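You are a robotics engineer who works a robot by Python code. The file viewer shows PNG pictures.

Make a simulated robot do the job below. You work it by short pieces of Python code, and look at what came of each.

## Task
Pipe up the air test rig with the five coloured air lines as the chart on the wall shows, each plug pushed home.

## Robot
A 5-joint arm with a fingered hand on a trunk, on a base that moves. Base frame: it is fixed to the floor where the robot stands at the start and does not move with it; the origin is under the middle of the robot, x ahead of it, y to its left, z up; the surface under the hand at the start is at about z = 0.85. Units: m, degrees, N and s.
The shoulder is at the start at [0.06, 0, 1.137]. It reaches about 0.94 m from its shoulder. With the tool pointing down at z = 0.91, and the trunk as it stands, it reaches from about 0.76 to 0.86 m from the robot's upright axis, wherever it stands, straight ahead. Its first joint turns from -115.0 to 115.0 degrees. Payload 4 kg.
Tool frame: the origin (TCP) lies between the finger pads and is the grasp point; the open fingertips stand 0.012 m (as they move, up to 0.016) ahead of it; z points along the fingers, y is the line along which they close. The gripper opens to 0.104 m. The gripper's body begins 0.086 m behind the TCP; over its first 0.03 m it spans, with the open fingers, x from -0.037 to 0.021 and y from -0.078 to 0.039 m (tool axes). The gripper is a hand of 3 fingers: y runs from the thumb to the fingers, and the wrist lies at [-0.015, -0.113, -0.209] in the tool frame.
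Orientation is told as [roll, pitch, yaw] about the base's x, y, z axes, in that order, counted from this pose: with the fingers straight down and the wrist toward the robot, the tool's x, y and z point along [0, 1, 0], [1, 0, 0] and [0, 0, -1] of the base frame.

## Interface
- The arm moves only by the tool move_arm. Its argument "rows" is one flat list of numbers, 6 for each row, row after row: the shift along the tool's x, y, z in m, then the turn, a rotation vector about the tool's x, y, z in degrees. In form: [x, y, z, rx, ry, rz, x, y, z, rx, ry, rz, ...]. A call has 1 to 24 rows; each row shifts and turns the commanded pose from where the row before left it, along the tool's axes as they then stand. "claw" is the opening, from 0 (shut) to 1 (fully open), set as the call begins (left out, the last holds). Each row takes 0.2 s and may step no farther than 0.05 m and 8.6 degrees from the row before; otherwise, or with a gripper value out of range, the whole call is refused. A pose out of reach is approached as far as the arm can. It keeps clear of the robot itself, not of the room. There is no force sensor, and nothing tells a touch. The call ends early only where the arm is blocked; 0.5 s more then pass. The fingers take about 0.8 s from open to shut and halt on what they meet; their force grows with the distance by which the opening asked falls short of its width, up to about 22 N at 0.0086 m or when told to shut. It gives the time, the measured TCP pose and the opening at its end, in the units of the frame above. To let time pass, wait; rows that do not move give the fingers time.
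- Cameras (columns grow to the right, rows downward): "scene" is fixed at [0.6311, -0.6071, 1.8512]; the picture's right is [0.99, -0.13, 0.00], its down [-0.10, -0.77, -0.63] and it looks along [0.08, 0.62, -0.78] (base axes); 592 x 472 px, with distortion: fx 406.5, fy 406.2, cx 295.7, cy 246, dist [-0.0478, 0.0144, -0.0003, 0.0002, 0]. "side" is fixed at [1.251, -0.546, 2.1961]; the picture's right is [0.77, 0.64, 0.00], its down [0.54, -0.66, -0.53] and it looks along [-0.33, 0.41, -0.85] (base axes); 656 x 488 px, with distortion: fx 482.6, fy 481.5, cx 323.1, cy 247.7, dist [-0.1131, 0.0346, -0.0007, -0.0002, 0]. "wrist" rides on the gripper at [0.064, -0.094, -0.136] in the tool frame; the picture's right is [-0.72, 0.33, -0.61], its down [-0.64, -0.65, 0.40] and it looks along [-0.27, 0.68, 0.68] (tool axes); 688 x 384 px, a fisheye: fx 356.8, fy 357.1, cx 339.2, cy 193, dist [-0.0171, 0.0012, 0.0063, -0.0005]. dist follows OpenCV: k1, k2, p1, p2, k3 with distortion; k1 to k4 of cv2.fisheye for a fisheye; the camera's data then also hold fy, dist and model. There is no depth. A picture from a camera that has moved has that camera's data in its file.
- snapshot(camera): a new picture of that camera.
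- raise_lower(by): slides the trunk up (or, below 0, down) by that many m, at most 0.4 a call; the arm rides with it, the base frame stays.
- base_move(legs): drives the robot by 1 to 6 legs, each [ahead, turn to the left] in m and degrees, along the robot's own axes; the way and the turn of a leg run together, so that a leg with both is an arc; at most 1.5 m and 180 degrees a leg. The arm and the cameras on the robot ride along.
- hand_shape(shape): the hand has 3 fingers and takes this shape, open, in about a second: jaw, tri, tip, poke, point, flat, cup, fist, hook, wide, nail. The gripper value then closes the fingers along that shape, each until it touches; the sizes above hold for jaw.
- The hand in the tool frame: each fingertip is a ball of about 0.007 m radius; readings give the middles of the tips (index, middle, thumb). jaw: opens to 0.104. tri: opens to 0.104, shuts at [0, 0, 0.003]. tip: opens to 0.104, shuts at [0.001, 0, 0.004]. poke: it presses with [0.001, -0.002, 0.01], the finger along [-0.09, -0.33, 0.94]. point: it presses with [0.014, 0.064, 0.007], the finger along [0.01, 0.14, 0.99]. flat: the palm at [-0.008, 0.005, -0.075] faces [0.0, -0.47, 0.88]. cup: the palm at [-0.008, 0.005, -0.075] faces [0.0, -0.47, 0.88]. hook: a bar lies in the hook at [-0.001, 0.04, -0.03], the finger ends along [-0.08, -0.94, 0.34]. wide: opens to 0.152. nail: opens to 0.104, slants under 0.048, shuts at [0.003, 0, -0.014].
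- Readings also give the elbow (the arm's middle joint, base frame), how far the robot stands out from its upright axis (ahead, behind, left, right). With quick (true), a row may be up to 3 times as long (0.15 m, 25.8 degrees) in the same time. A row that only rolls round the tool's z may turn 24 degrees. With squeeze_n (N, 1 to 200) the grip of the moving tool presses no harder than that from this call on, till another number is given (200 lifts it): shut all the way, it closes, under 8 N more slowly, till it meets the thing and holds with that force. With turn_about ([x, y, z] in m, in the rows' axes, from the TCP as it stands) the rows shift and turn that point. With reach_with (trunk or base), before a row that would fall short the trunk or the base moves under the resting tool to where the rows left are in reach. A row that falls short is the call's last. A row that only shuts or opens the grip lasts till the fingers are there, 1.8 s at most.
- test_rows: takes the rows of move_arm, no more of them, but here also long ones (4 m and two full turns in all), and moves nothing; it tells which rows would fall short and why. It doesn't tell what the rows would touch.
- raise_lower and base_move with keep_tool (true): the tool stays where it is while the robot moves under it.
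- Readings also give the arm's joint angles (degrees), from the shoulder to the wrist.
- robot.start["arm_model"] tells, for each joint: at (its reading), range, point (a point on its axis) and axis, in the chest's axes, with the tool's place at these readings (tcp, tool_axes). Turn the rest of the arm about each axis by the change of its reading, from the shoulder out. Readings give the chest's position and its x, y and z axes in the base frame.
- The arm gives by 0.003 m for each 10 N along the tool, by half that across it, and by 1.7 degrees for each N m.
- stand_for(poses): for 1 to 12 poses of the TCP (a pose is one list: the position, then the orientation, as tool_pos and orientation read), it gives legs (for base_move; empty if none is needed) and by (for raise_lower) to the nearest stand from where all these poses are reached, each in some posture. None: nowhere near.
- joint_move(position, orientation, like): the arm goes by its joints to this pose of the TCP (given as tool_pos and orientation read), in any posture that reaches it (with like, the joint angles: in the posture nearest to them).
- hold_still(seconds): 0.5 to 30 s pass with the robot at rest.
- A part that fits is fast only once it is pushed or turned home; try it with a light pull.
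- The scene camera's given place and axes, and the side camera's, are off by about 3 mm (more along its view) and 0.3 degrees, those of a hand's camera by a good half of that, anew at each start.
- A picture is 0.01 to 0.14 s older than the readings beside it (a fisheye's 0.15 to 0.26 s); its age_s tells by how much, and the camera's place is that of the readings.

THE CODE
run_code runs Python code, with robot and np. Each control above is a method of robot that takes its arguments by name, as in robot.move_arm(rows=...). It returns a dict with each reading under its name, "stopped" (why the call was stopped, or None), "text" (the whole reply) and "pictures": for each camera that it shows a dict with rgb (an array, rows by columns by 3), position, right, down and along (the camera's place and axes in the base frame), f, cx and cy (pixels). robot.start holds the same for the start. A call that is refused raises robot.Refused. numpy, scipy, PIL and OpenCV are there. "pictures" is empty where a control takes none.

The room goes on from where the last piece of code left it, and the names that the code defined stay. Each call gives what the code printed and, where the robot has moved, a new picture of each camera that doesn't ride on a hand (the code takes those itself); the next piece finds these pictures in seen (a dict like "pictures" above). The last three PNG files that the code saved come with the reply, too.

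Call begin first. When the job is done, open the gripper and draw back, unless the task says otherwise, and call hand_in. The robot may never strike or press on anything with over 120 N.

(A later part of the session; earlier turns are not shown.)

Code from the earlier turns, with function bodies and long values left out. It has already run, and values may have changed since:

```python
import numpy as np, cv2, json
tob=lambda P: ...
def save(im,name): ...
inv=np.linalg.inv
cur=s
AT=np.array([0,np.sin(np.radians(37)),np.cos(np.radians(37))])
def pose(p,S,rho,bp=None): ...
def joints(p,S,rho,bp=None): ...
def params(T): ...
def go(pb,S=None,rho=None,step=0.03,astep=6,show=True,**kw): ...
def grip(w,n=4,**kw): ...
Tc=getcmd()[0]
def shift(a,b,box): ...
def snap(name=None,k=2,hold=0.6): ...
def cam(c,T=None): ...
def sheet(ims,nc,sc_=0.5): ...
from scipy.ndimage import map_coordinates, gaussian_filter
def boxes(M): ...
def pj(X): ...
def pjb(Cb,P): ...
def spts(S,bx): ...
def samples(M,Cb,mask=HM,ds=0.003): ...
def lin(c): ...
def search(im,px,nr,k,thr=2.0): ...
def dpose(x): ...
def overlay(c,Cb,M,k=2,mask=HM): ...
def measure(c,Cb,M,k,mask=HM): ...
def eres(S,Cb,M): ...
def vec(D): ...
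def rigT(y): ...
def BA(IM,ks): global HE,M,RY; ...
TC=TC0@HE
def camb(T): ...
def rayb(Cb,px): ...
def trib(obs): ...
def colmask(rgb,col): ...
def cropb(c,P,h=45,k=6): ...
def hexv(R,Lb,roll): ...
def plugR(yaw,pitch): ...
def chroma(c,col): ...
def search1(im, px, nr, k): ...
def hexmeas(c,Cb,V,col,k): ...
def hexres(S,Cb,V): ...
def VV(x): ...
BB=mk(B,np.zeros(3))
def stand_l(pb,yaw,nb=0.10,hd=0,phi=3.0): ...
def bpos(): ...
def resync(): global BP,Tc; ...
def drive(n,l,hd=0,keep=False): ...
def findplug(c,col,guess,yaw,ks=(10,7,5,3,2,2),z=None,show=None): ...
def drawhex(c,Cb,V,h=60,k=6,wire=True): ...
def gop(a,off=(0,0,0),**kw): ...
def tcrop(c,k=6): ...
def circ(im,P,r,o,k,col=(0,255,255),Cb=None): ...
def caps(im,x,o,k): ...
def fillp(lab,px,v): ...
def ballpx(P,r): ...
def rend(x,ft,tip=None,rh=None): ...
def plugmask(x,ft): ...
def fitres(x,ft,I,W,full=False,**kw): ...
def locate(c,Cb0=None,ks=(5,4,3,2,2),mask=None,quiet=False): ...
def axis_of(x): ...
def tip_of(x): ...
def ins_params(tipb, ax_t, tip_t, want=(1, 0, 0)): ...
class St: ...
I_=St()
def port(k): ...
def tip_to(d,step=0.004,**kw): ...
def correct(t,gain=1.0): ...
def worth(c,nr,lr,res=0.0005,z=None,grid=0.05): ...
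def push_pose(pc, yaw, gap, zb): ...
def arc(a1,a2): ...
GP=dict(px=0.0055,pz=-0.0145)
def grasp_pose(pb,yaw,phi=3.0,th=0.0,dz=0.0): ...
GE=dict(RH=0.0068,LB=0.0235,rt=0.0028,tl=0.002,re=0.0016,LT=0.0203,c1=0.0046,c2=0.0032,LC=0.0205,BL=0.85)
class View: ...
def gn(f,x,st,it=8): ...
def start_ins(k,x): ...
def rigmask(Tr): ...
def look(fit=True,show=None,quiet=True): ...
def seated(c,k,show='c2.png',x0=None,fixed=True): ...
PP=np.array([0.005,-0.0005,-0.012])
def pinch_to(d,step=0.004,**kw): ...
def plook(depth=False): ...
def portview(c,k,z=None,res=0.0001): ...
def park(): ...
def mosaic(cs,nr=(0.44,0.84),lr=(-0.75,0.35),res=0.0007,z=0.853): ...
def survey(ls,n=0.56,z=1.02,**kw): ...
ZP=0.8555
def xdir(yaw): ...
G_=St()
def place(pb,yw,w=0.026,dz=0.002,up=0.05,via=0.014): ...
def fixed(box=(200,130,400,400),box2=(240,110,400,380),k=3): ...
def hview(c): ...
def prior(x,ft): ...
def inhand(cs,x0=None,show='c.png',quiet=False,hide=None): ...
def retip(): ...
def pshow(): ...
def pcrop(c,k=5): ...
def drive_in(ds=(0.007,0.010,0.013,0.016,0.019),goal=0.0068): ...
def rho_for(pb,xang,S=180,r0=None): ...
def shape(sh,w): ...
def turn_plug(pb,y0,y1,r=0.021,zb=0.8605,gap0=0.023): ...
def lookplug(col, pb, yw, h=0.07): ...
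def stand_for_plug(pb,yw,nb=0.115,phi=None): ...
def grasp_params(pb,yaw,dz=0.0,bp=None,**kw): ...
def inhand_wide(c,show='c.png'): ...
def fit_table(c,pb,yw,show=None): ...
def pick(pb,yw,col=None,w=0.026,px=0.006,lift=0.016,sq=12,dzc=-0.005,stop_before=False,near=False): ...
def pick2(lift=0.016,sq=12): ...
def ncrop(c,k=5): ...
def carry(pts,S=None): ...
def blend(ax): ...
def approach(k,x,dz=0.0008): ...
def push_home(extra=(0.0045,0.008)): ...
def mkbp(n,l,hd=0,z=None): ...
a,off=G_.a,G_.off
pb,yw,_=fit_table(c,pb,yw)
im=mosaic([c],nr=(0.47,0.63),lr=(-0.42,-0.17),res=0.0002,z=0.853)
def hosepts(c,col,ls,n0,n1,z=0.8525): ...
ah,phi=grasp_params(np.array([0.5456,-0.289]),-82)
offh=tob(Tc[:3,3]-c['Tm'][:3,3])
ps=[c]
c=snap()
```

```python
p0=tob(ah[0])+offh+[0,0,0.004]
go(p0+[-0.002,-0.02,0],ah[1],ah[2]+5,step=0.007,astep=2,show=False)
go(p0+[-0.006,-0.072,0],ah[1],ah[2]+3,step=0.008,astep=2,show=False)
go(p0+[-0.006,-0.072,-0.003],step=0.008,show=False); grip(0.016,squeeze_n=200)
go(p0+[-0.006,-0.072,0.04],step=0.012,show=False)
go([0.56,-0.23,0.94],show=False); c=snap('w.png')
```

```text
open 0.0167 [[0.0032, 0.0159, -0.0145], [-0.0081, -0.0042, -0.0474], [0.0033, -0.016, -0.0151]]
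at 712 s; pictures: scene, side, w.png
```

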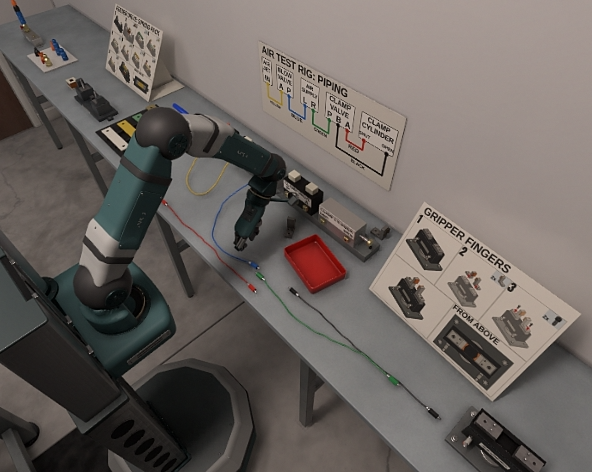

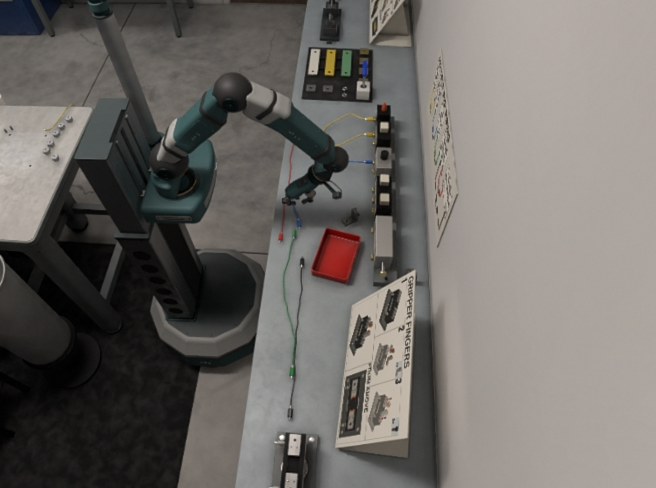

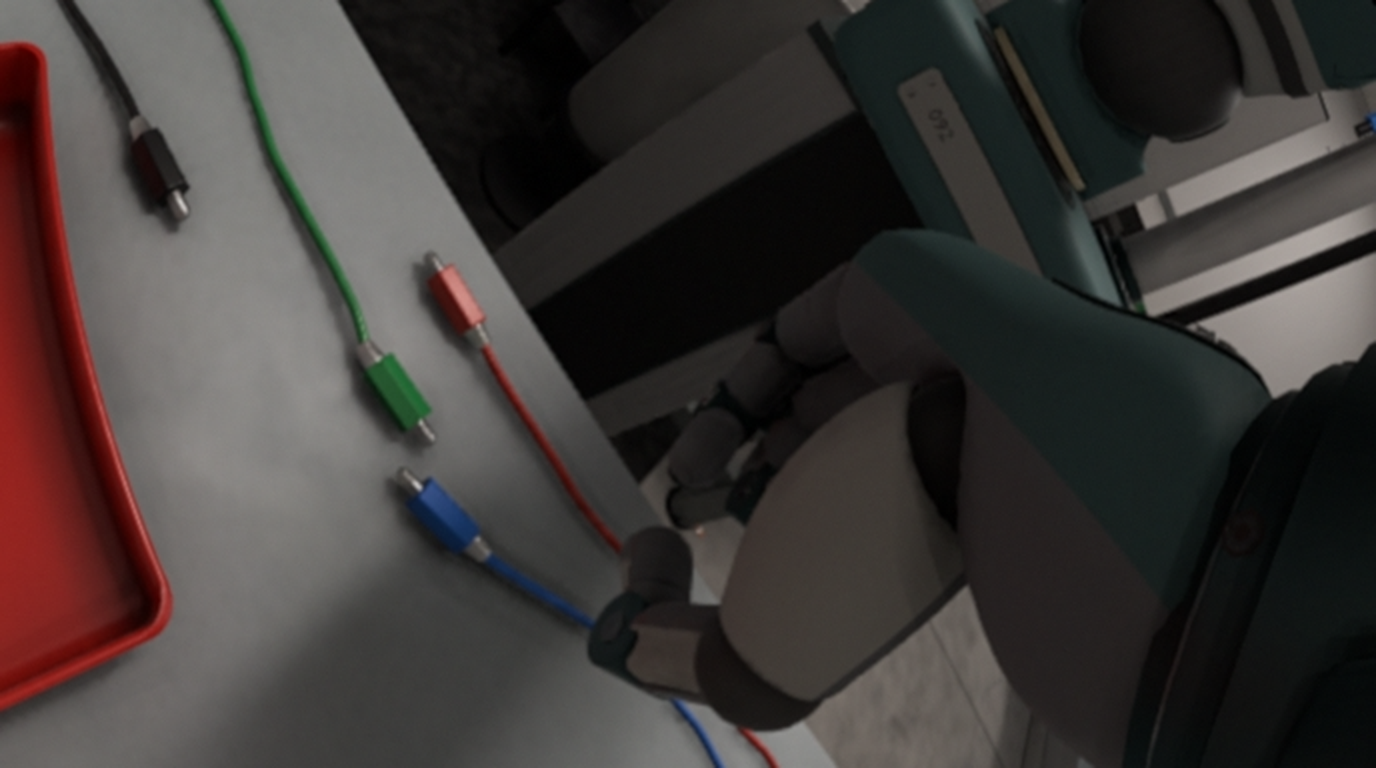

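```python
pb,yw=findplug(c,'blue',pb,yw); pb,yw,_=fit_table(c,pb,yw); print(pb,yw)
GP['px']=0.0055; a,phi=grasp_params(pb,yw); print(phi,a,joints(*a))
T=BB@pose(*a)[0]; axt=T[:3,:3].T@xdir(yw); tipt=(inv(T)@np.r_[np.r_[pb,ZP]+xdir(yw)*GE['LT'],1])[:3]; print(axt,tipt)
ae=ins_params(port('bP')+[0.016,0,0],axt,tipt); print(ae,joints(*ae))
```

```text
plug blue [ 0.5558 -0.2523] -81.7 res 0.43 60
[ 0.5566 -0.2521] -77.74745601467971
-8.790656053118974 (array([0.5941, 0.122 , 0.8455]), np.float64(217.8841308579029), np.float64(165.58916126800244)) (array([  1.6118,  47.8983, 101.1965,  68.7894, 165.5892]), np.float64(0.4979778008720895))
[ 0.9883 -0.     -0.1528] [ 0.0278 -0.     -0.0144]
(array([0.5842, 0.5313, 0.895 ]), np.float64(187.87148540311185), np.float64(111.87855301092013)) (None, np.float64(0.6985992700080419))
at 712 s; pictures: none, as the robot has not moved
```

```python
grip(0.024,squeeze_n=200)
pick(pb,yw,'blue',w=0.024,px=0.0055)
```

```text
open 0.0242 [[0.0037, 0.0191, -0.0147], [-0.0081, -0.0042, -0.0474], [0.0031, -0.0197, -0.0147]]
phi -8.8 joints [  2.  48. 101.  69. 166.]
plug blue [ 0.5573 -0.2531] -79.1 res 0.17 78
phi -9.5
near fit [-0.8 -0.4] -2.2 off [ 0.6 -2.3 -0.1]
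ball z [0.8596 0.8593]
plug in tool [  5.1   0.9 -11.5]
open 0.0118 [[0.003, 0.0111, -0.0147], [-0.0083, -0.004, -0.0521], [0.0027, -0.0133, -0.0161]]
open 0.0082 [[0.004, 0.0098, -0.0136], [-0.0086, -0.0032, -0.057], [0.0023, -0.0137, -0.0151]]
at 725 s; pictures: scene, side, c2.png, c.png
```

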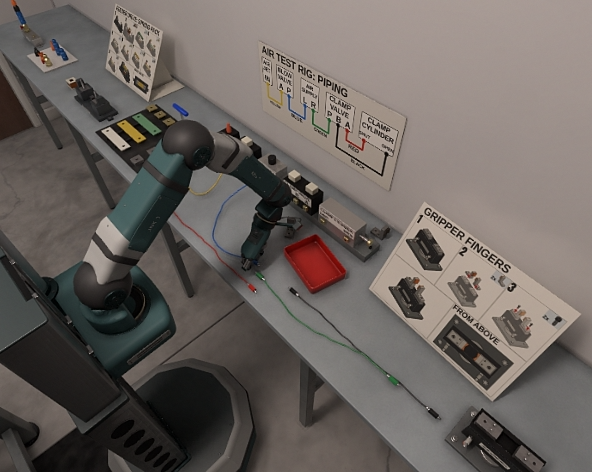

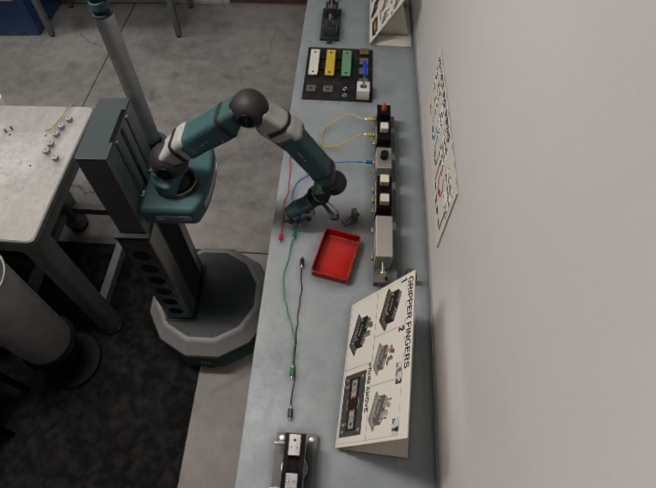

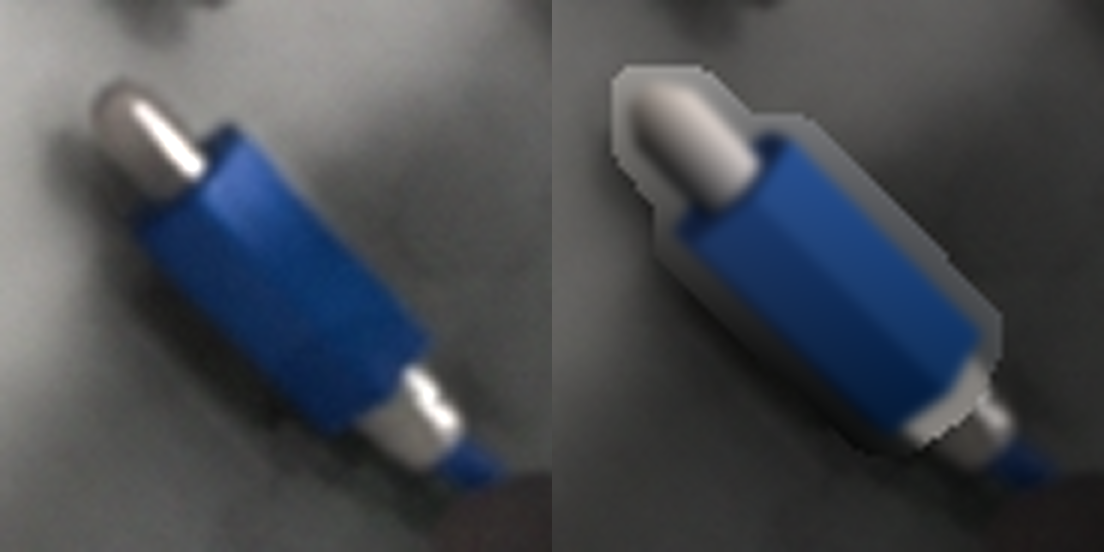

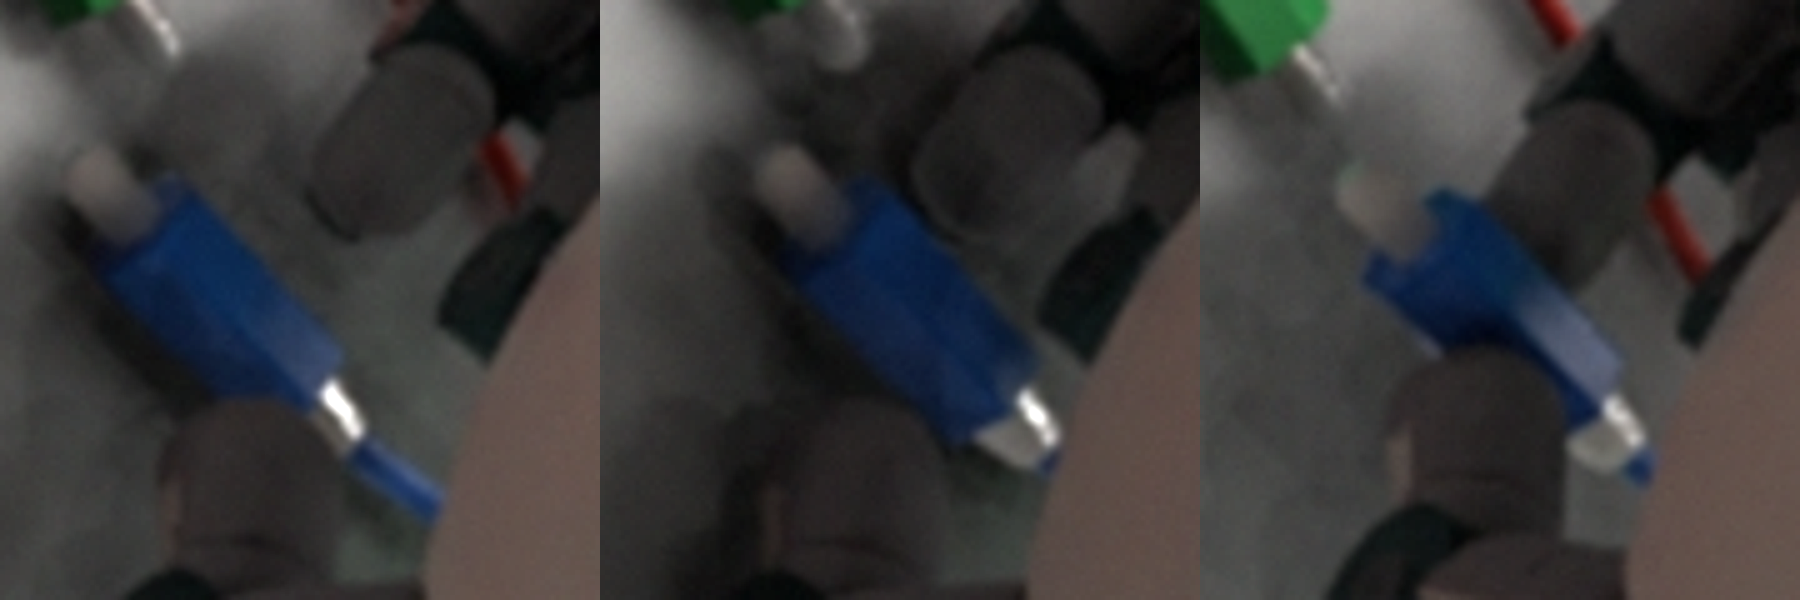

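```python
carry([([0.56,-0.245,0.90],-76,212),([0.58,-0.20,0.96],-55,190),([0.62,-0.11,0.99],-25,180)])
c=snap('w.png'); xh=inhand_wide(c); print(axis_of(xh),tip_of(xh))
ae=ins_params(port('bP')+[0.016,0,0],blend(axis_of(xh)),tip_of(xh)); print(ae,joints(*ae)); print(cur['joints'] if 'joints' in cur else cur.keys())
```

```text
[np.float64(2.09), np.float64(2.07), np.float64(2.07), np.float64(2.07), np.float64(2.07), np.float64(2.06)]
in hand c [  6.6  -1.5 -12.3] ang [-3.7 12.4 58.3] tip [ 26.3  -2.8 -16.6] cost [2.13] prior [ 1.   0.1 -0.4  1.3]
[ 0.9744 -0.0636 -0.2155] [ 0.0263 -0.0028 -0.0166]
(array([0.5852, 0.531 , 0.8927]), np.float64(191.10201197964585), np.float64(112.73403424778718)) (None, np.float64(0.7117527419231579))
dict_keys(['stopped', 'text', 'time', 'tool_pos', 'orientation', 'opening', 'shape', 'fingertips', 'joint angles', 'elbow', 'trunk travel left (down, up)', 'robot x, y, heading', 'stands out', 'chest position', 'chest axes', 'pictures'])
at 732 s; pictures: scene, side, w.png, c.png
```

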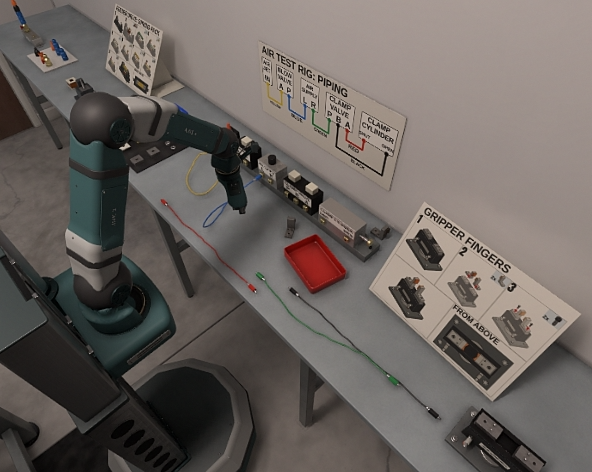

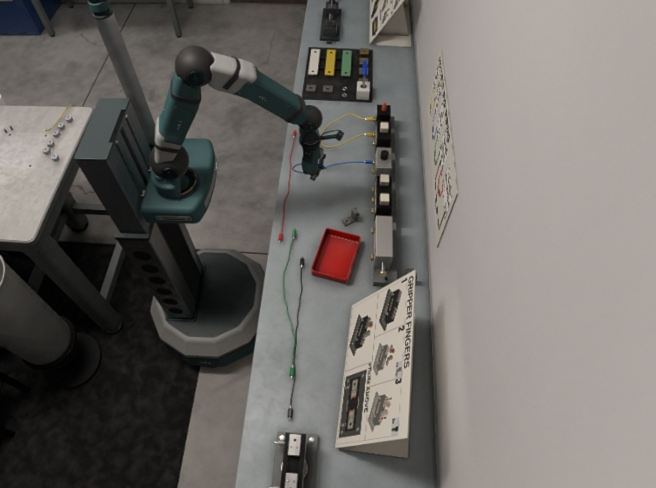

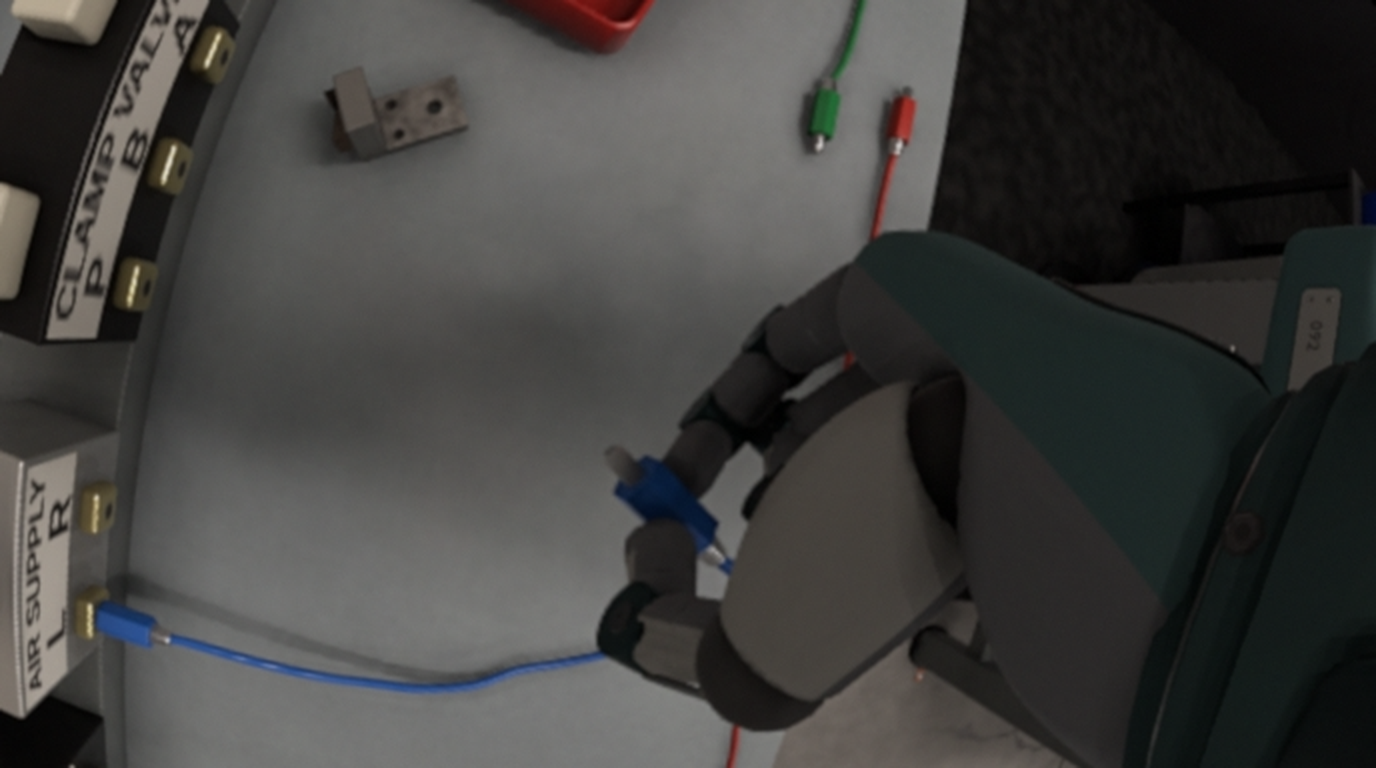

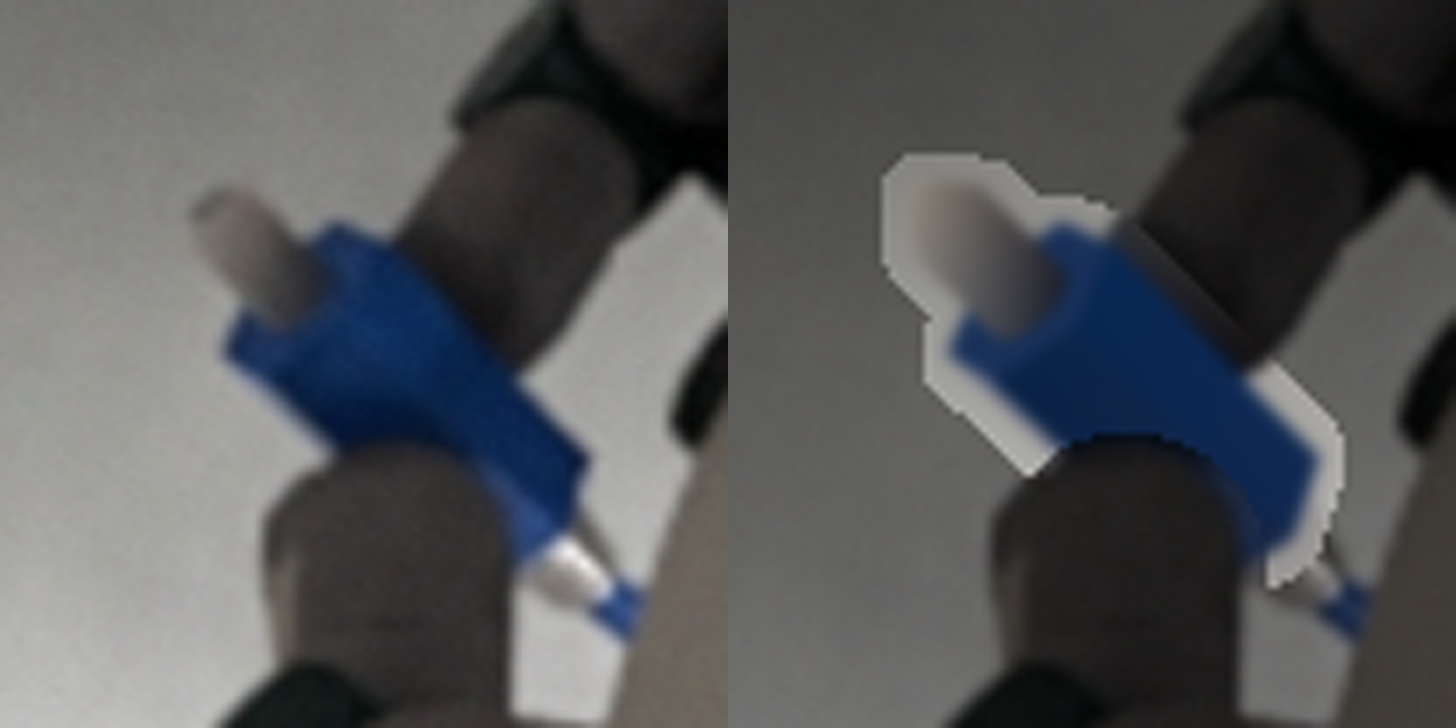

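```python
print(cur['stands out'])
drive(0.115,-0.10,keep=True); print(cur['text'][:600]); print(params(Tc), tob(params(Tc)[0]))
c=snap('w.png')
```

```text
[0.582, 0.286, 0.326, 0.326]
t 761.4 tcp(b) [ 0.6186 -0.1213  0.9893] ori [-0.4, 36.9, -80.8] q [  5.5  17.7 117.2  45.4 109.8] open 0.0085 base(b) [ 0.1149 -0.0956] -0.6 chz 1.1375  
time: 761.4
tool_pos: [0.5745, 0.2595, 0.9893]
orientation: [-0.4, 36.9, -80.8]
opening: 0.0085
shape: nail
fingertips: [[0.0032, 0.0098, -0.0139], [-0.0074, -0.003, -0.0572], [0.0019, -0.015, -0.0126]]
joint angles: [5.5, 17.7, 0.0, 117.2, 0.0, 45.4, 109.8]
elbow: [0.322, 0.088, 1.4493]
trunk travel left (down, up): [-0.65, 0.34]
robot x, y, heading: [0.149, -0.0114, 34.8]
stands out: [0.586, 0.286, 0.326, 0.326]
chest position: [0.1545, -0.0118, 1.1375]
chest axes: [[0.8221, 0.5693, -0.004], [-0.5693, 0.8221, 0.0], [0.0033, 0.0023, 1.0]]
(array([0.5739, 0.2601, 0.9891]), np.float64(180.3928091909462), np.float64(109.15421323885586)) [ 0.6184 -0.1204  0.9891]
at 762 s; pictures: scene, side, w.png
```

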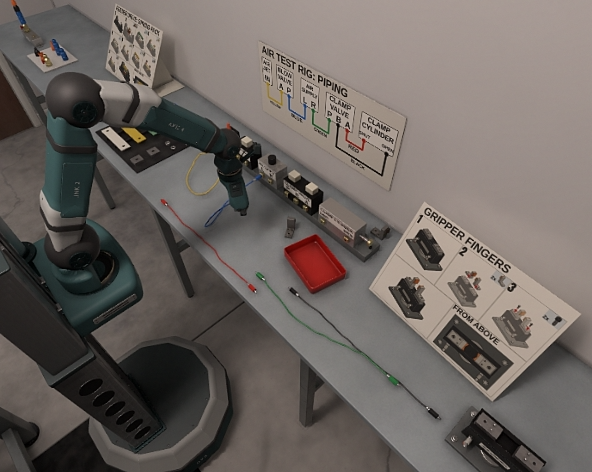

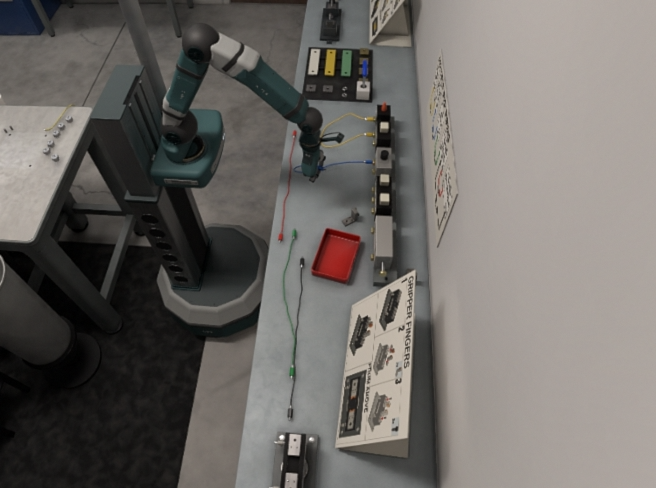

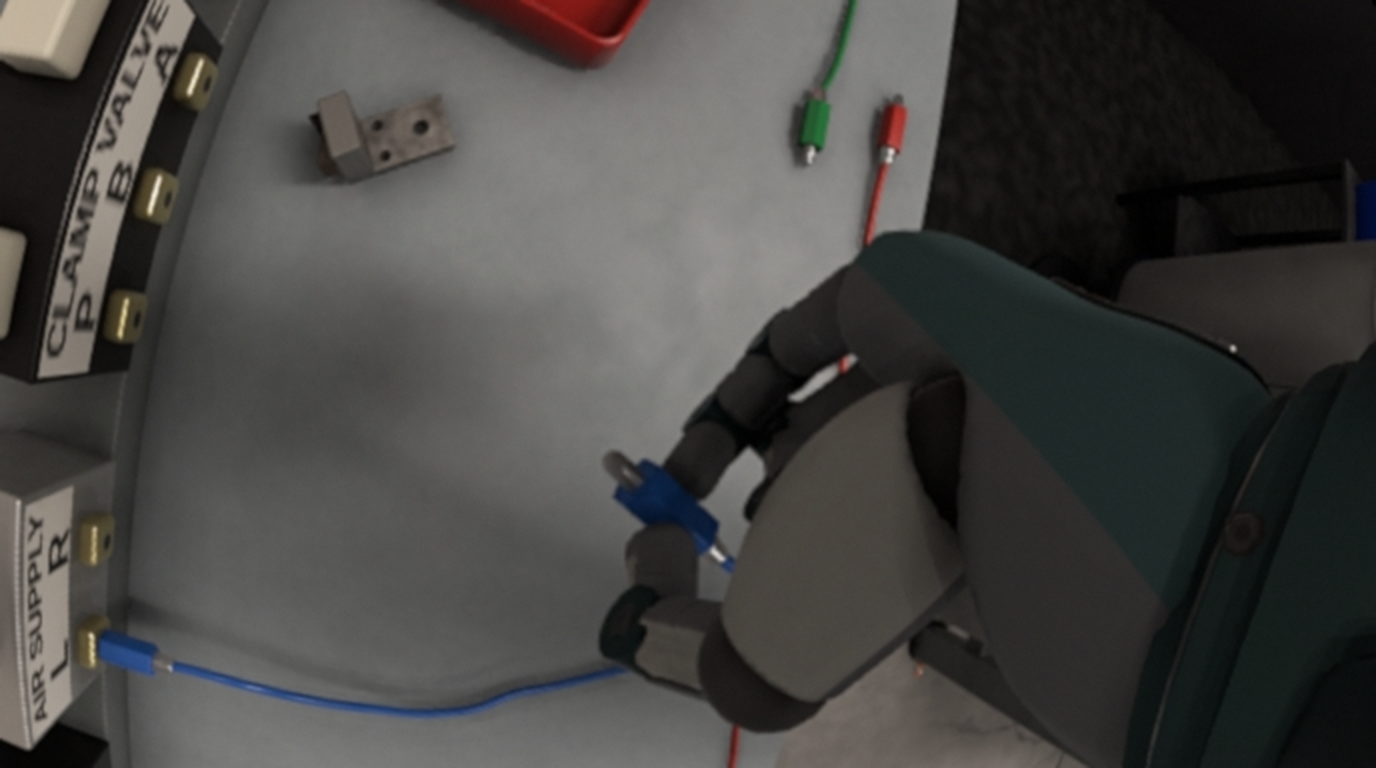

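```python
print(PP)
carry([([0.66,0.0,1.0],-5,180),([0.69,0.085,0.965],8,180),([0.72,0.089,0.897],3,183)])
c=snap('w.png'); xh=inhand_wide(c); print(axis_of(xh),tip_of(xh),c['ft'])
```

```text
[ 0.005  -0.0005 -0.012 ]
[np.float64(1.81), np.float64(1.81), np.float64(1.83), np.float64(1.84), np.float64(1.82), np.float64(1.81)]
in hand c [  6.5  -1.4 -12.3] ang [-1.9 10.8 -0. ] tip [ 26.4  -2.  -16.1] cost [1.85] prior [ 0.5  0.3 -0.2  1.2]
[ 0.9816 -0.0319 -0.1881] [ 0.0264 -0.002  -0.0161] [[ 0.0036  0.0101 -0.0145]
 [-0.0074 -0.003  -0.0572]
 [ 0.0021 -0.0135 -0.0156]]
at 768 s; pictures: scene, side, w.png, c.png
```

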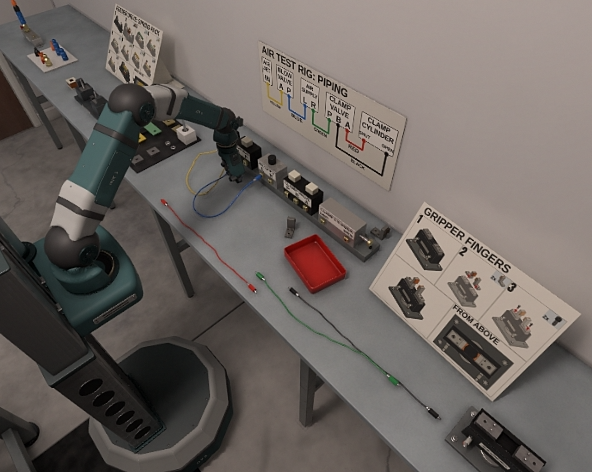

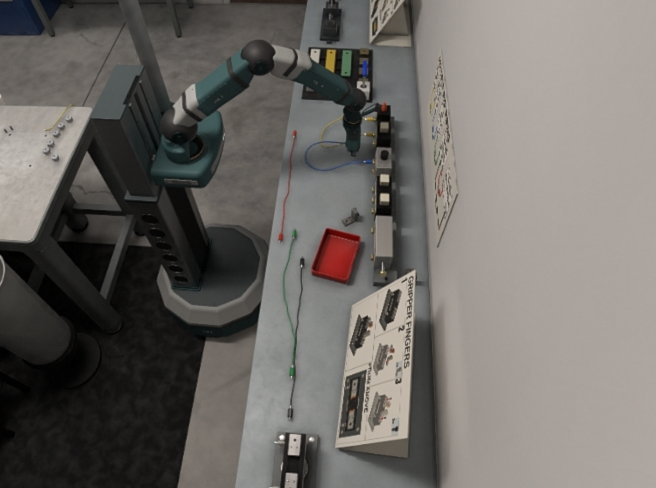

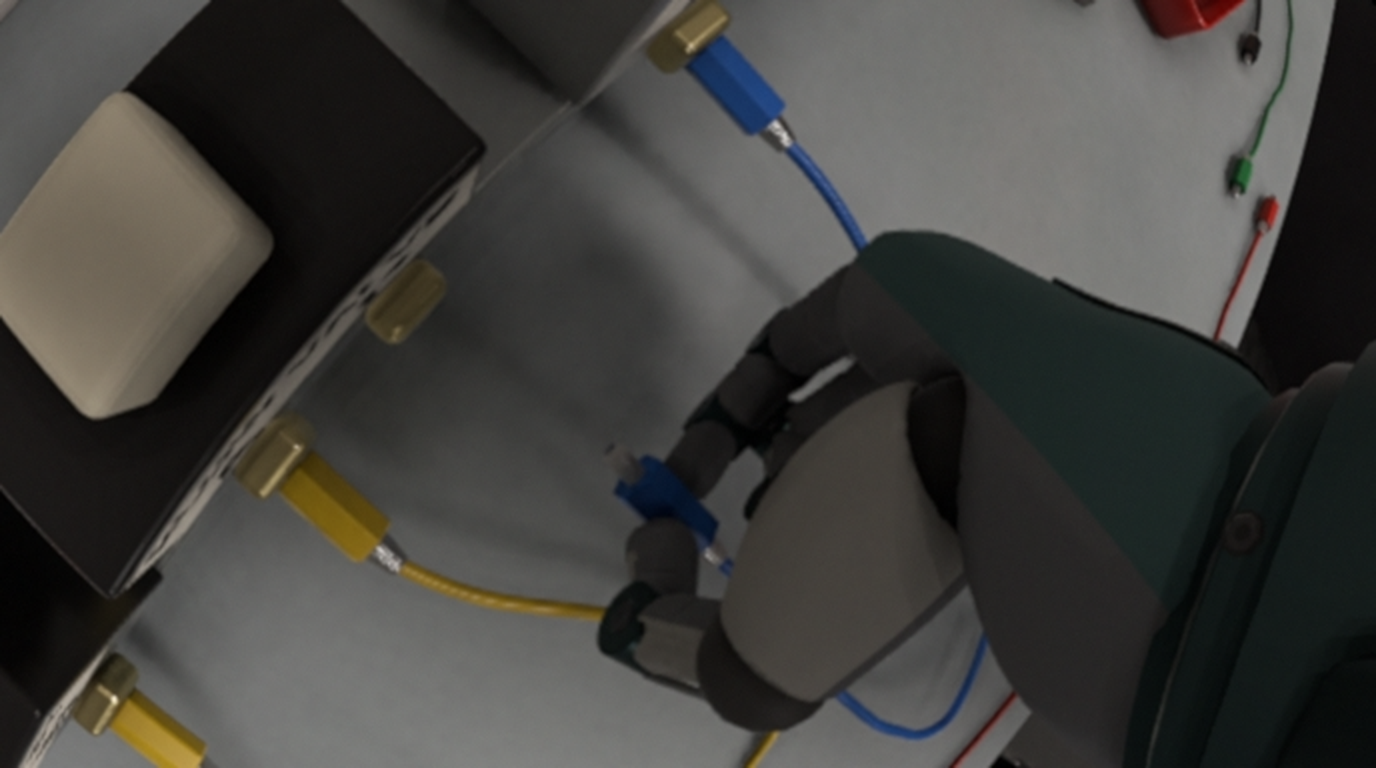

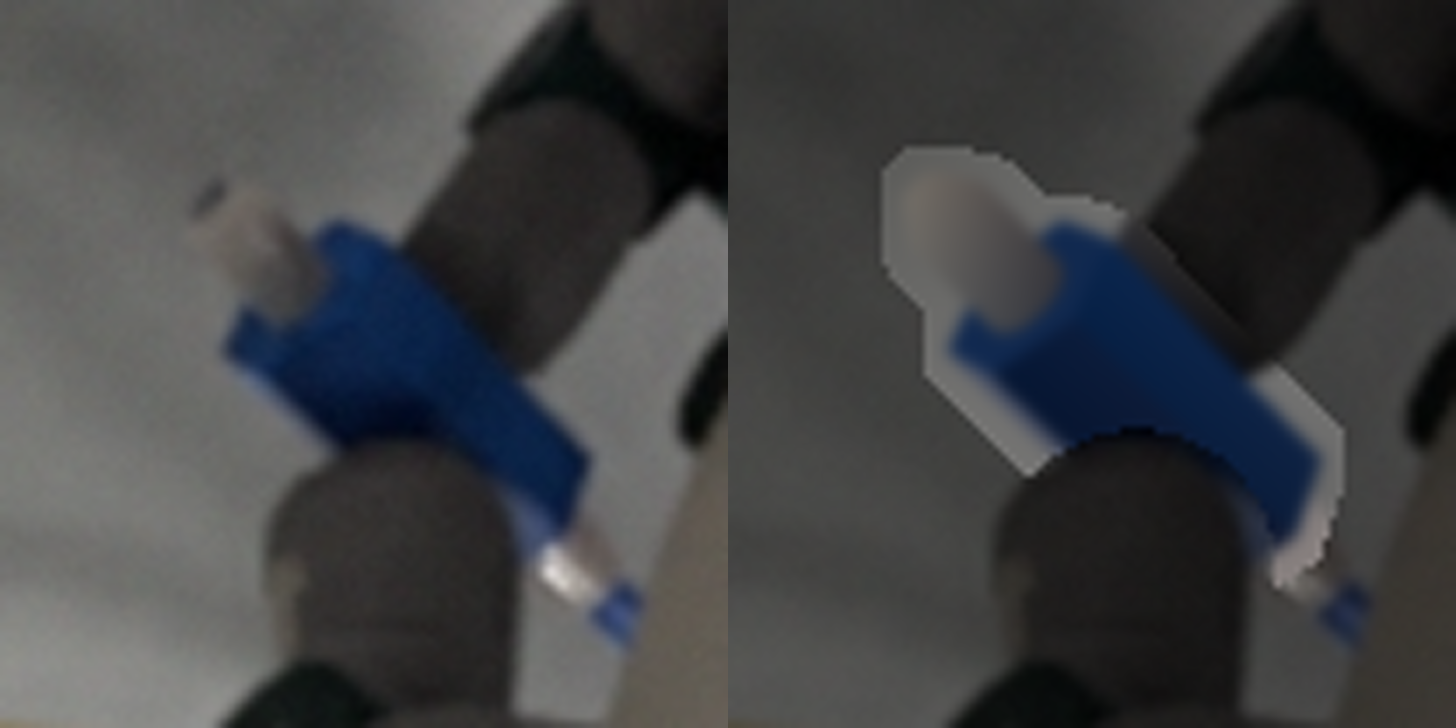

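```python
def blend(ax):
    ax=ax.copy(); s_=ax@AT
    if s_<0: ax=ax-AT*(s_-max(s_*0.65,-0.06))
    return ax/np.linalg.norm(ax)
ok=approach('bP',xh); print(ok)
if ok:
    tip_to(0.001,0.003); look(); tip_to(0.004,0.002); look(show='c2.png')
pshow(); save(I_.pics[-1]['rgb'],'w.png')
```

```text
end joints (array([-15.0451,  59.5425,  61.8541,  62.2011,  99.3649]), np.float64(0.6335224421194641)) (np.float64(183.59775038543745), np.float64(99.36486418977421))
loc n 199 med 0.32 vs reading [ 0.3899 -0.3135 -0.5828] [-0.11  0.1   0.  ]
in hand c [  6.4  -1.3 -12.1] ang [-2.2 11.1  0.6] tip [ 26.2  -2.1 -16. ] cost [1.56] prior [ 0.7  0.3 -0.3  1.2]
cmd d -26.0 tip-port [-25.6   0.2   0.6] rigid [-25.4   0.1   0.6] yaw,pitch [-0.1  6.5] in hand [ 26.2  -2.1 -16. ] open 0.0084 ft [  3.6  10.1 -14.5   2.1 -13.5 -15.6]
cmd d -15.0 tip-port [-14.6  -0.1   1.9] rigid [-14.6  -0.    2. ] yaw,pitch [-0.6  6.1] in hand [ 26.1  -2.  -15.9] open 0.0084 ft [  3.6  10.1 -14.5   2.1 -13.5 -15.6]
cmd d -6.5 tip-port [-6.9  1.2  1.3] rigid [-7.1  1.3  1.4] yaw,pitch [-0.5  5.6] in hand [ 26.3  -1.9 -16. ] open 0.0084 ft [  3.6  10.1 -14.5   2.1 -13.5 -15.6]
cmd d -6.5 tip-port [-6.8  0.9  0.7] rigid [-7.   1.   0.8] yaw,pitch [-0.5  5.6] in hand [ 26.3  -1.9 -16. ] open 0.0084 ft [  3.6  10.1 -14.5   2.1 -13.5 -15.6]
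cmd d -6.5 tip-port [-6.2 -0.5  1.2] rigid [-6.8 -0.6  0.8] yaw,pitch [-0.5  6.6] in hand [ 26.8  -2.4 -16.3] open 0.0083 ft [  4.3  10.4 -13.9   3.5 -14.6 -15. ]
True
cmd d 1.0 tip-port [ 0.7 -0.3 -3.3] rigid [0.8 0.4 1.3] yaw,pitch [-2.8 -5.1] in hand [ 26.3   1.2 -12.7] open 0.0081 ft [  3.5  10.1 -14.3   1.9 -13.3 -15.1]
cmd d 4.0 tip-port [ 2.9 -1.2 -1.7] rigid [3.5 0.3 1.6] yaw,pitch [-2.7 -2.8] in hand [ 25.7   1.1 -14.2] open 0.0083 ft [  3.5  10.1 -14.3   0.7 -12.3 -15. ]
at 782 s; pictures: scene, side, c2.png, c.png, w.png
```

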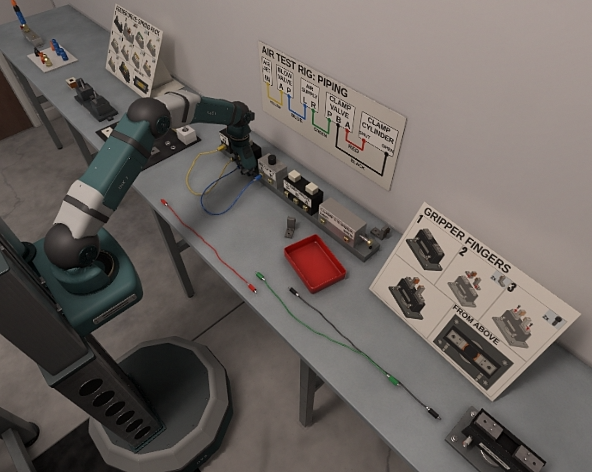

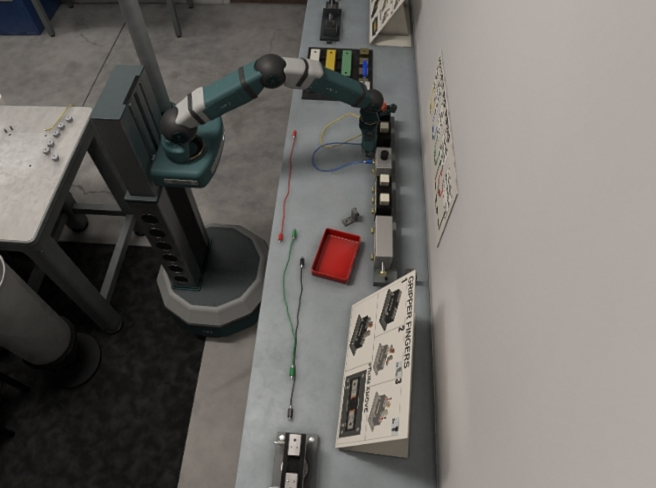

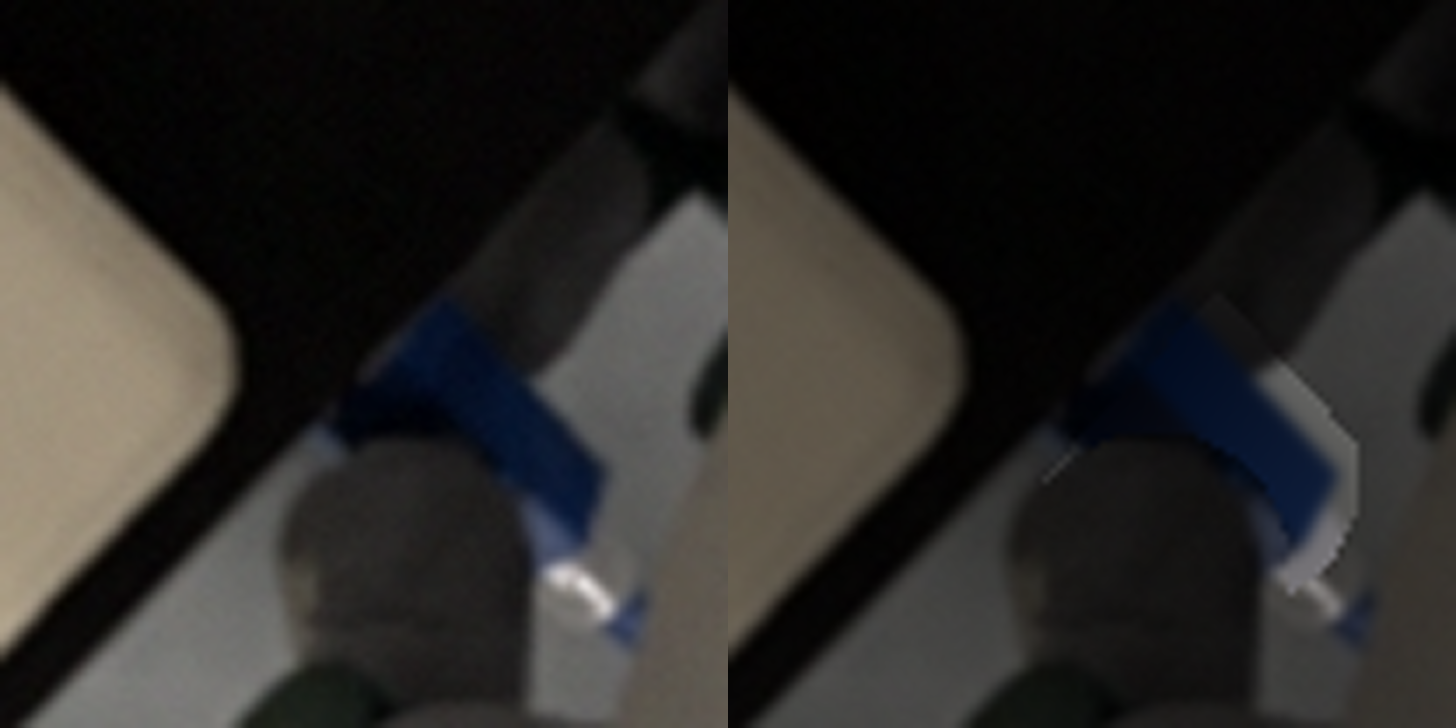

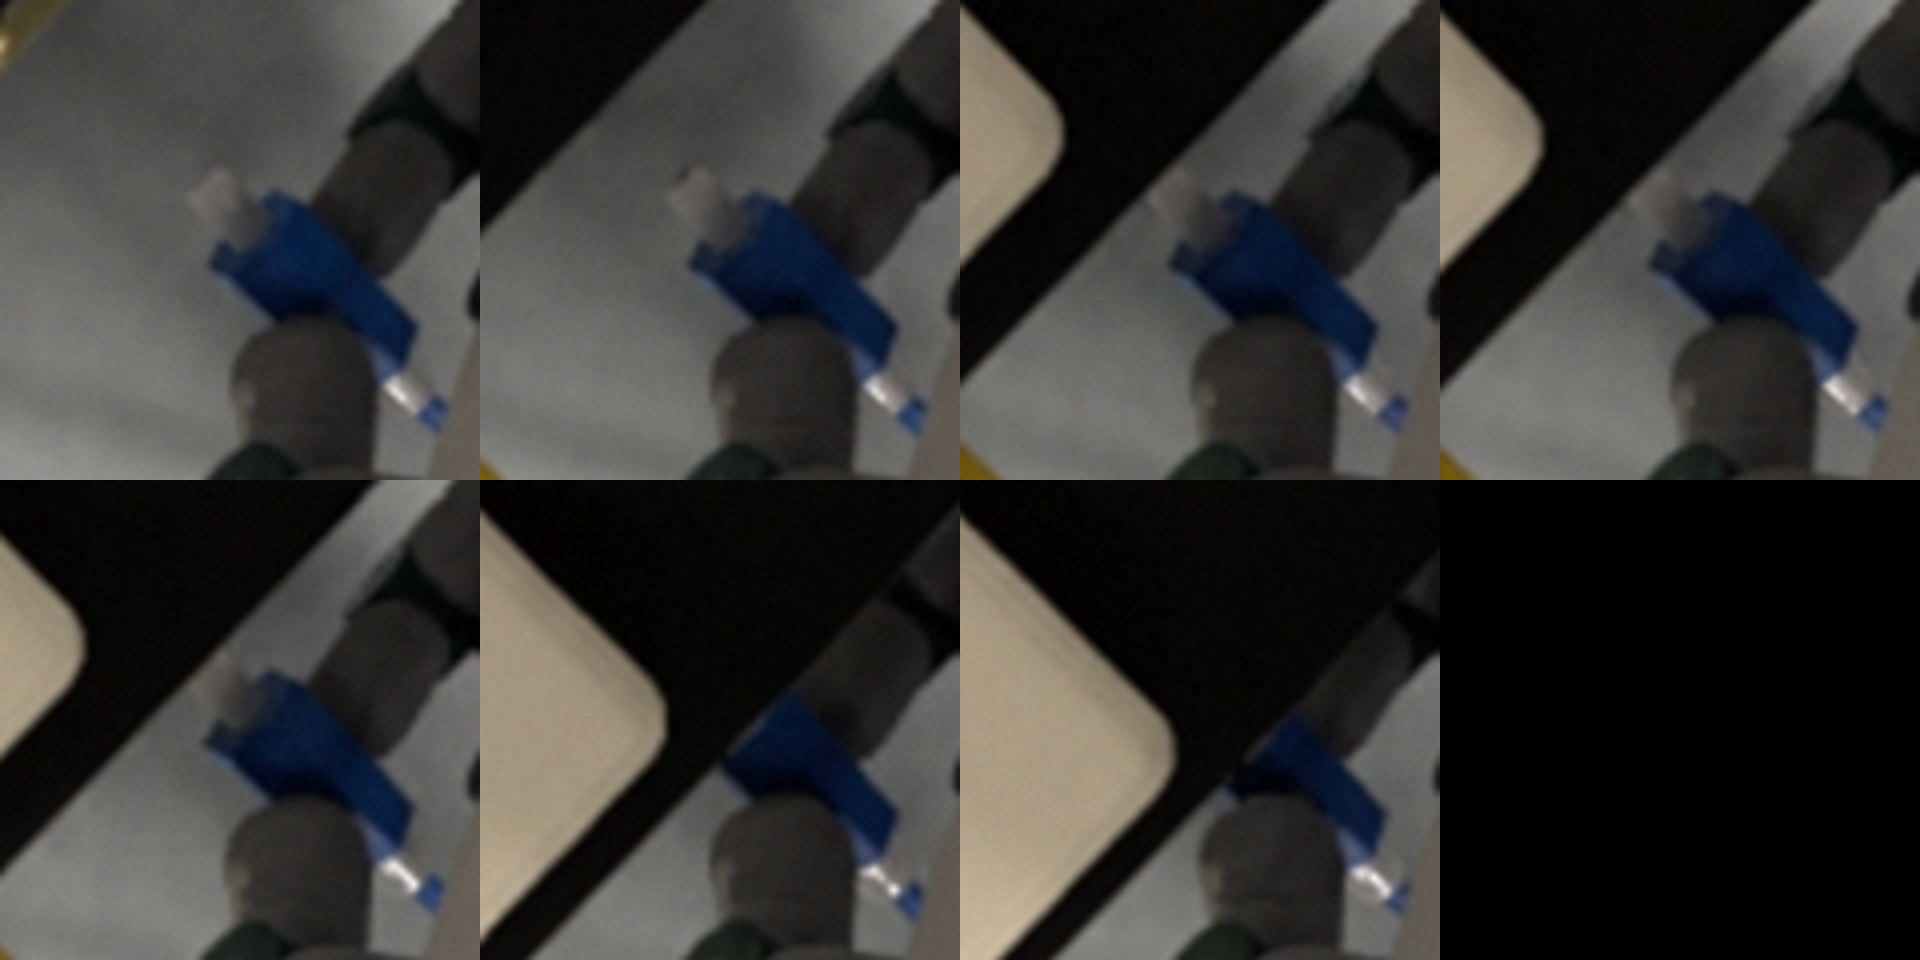

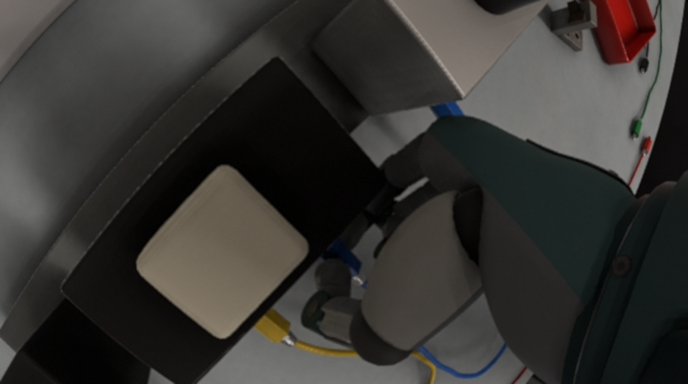

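```python
def retilt(ctr,L,s_to,n=3,d=None):
    ax0=I_.ax.copy(); s0=ax0@AT
    for s_ in np.linspace(s0,s_to,n+1)[1:]:
        ax=ax0+AT*(s_-s0); ax/=np.linalg.norm(ax); I_.ax=ax; I_.tip=np.array(ctr)+L*ax; tip_to(I_.d if d is None else d,0.002)
print(I_.ax,AT,I_.off)
I_.x=xh.copy()
I_.off[2]-=0.0008
retilt([0.0035,-0.0012,-0.0115],0.0232,0.04,n=3,d=0.0035)
I_.x=np.r_[np.array([0.0035,-0.0012,-0.0115])+I_.ax*0.0022,np.arctan2(I_.ax[1],I_.ax[0]),-np.arcsin(I_.ax[2]),xh[5]]
print(axis_of(I_.x),I_.ax)
look(show='c2.png'); pshow(); save(I_.pics[-1]['rgb'],'w.png')
```

```text
[ 0.9944  0.0328 -0.1009] [0.     0.6018 0.7986] [-0.0004 -0.0015 -0.0002]
[ 0.9954  0.0936 -0.0204] [ 0.9954  0.0936 -0.0204]
cmd d 3.5 tip-port [ 2.8 -0.   3. ] rigid [ 2.6 -0.5 -0.3] yaw,pitch [0.2 5.9] in hand [ 27.   -1.4 -14.2] open 0.0078 ft [  4.6   9.7 -13.9   2.9 -13.3 -15.2]
at 784 s; pictures: scene, side, c2.png, c.png, w.png
```

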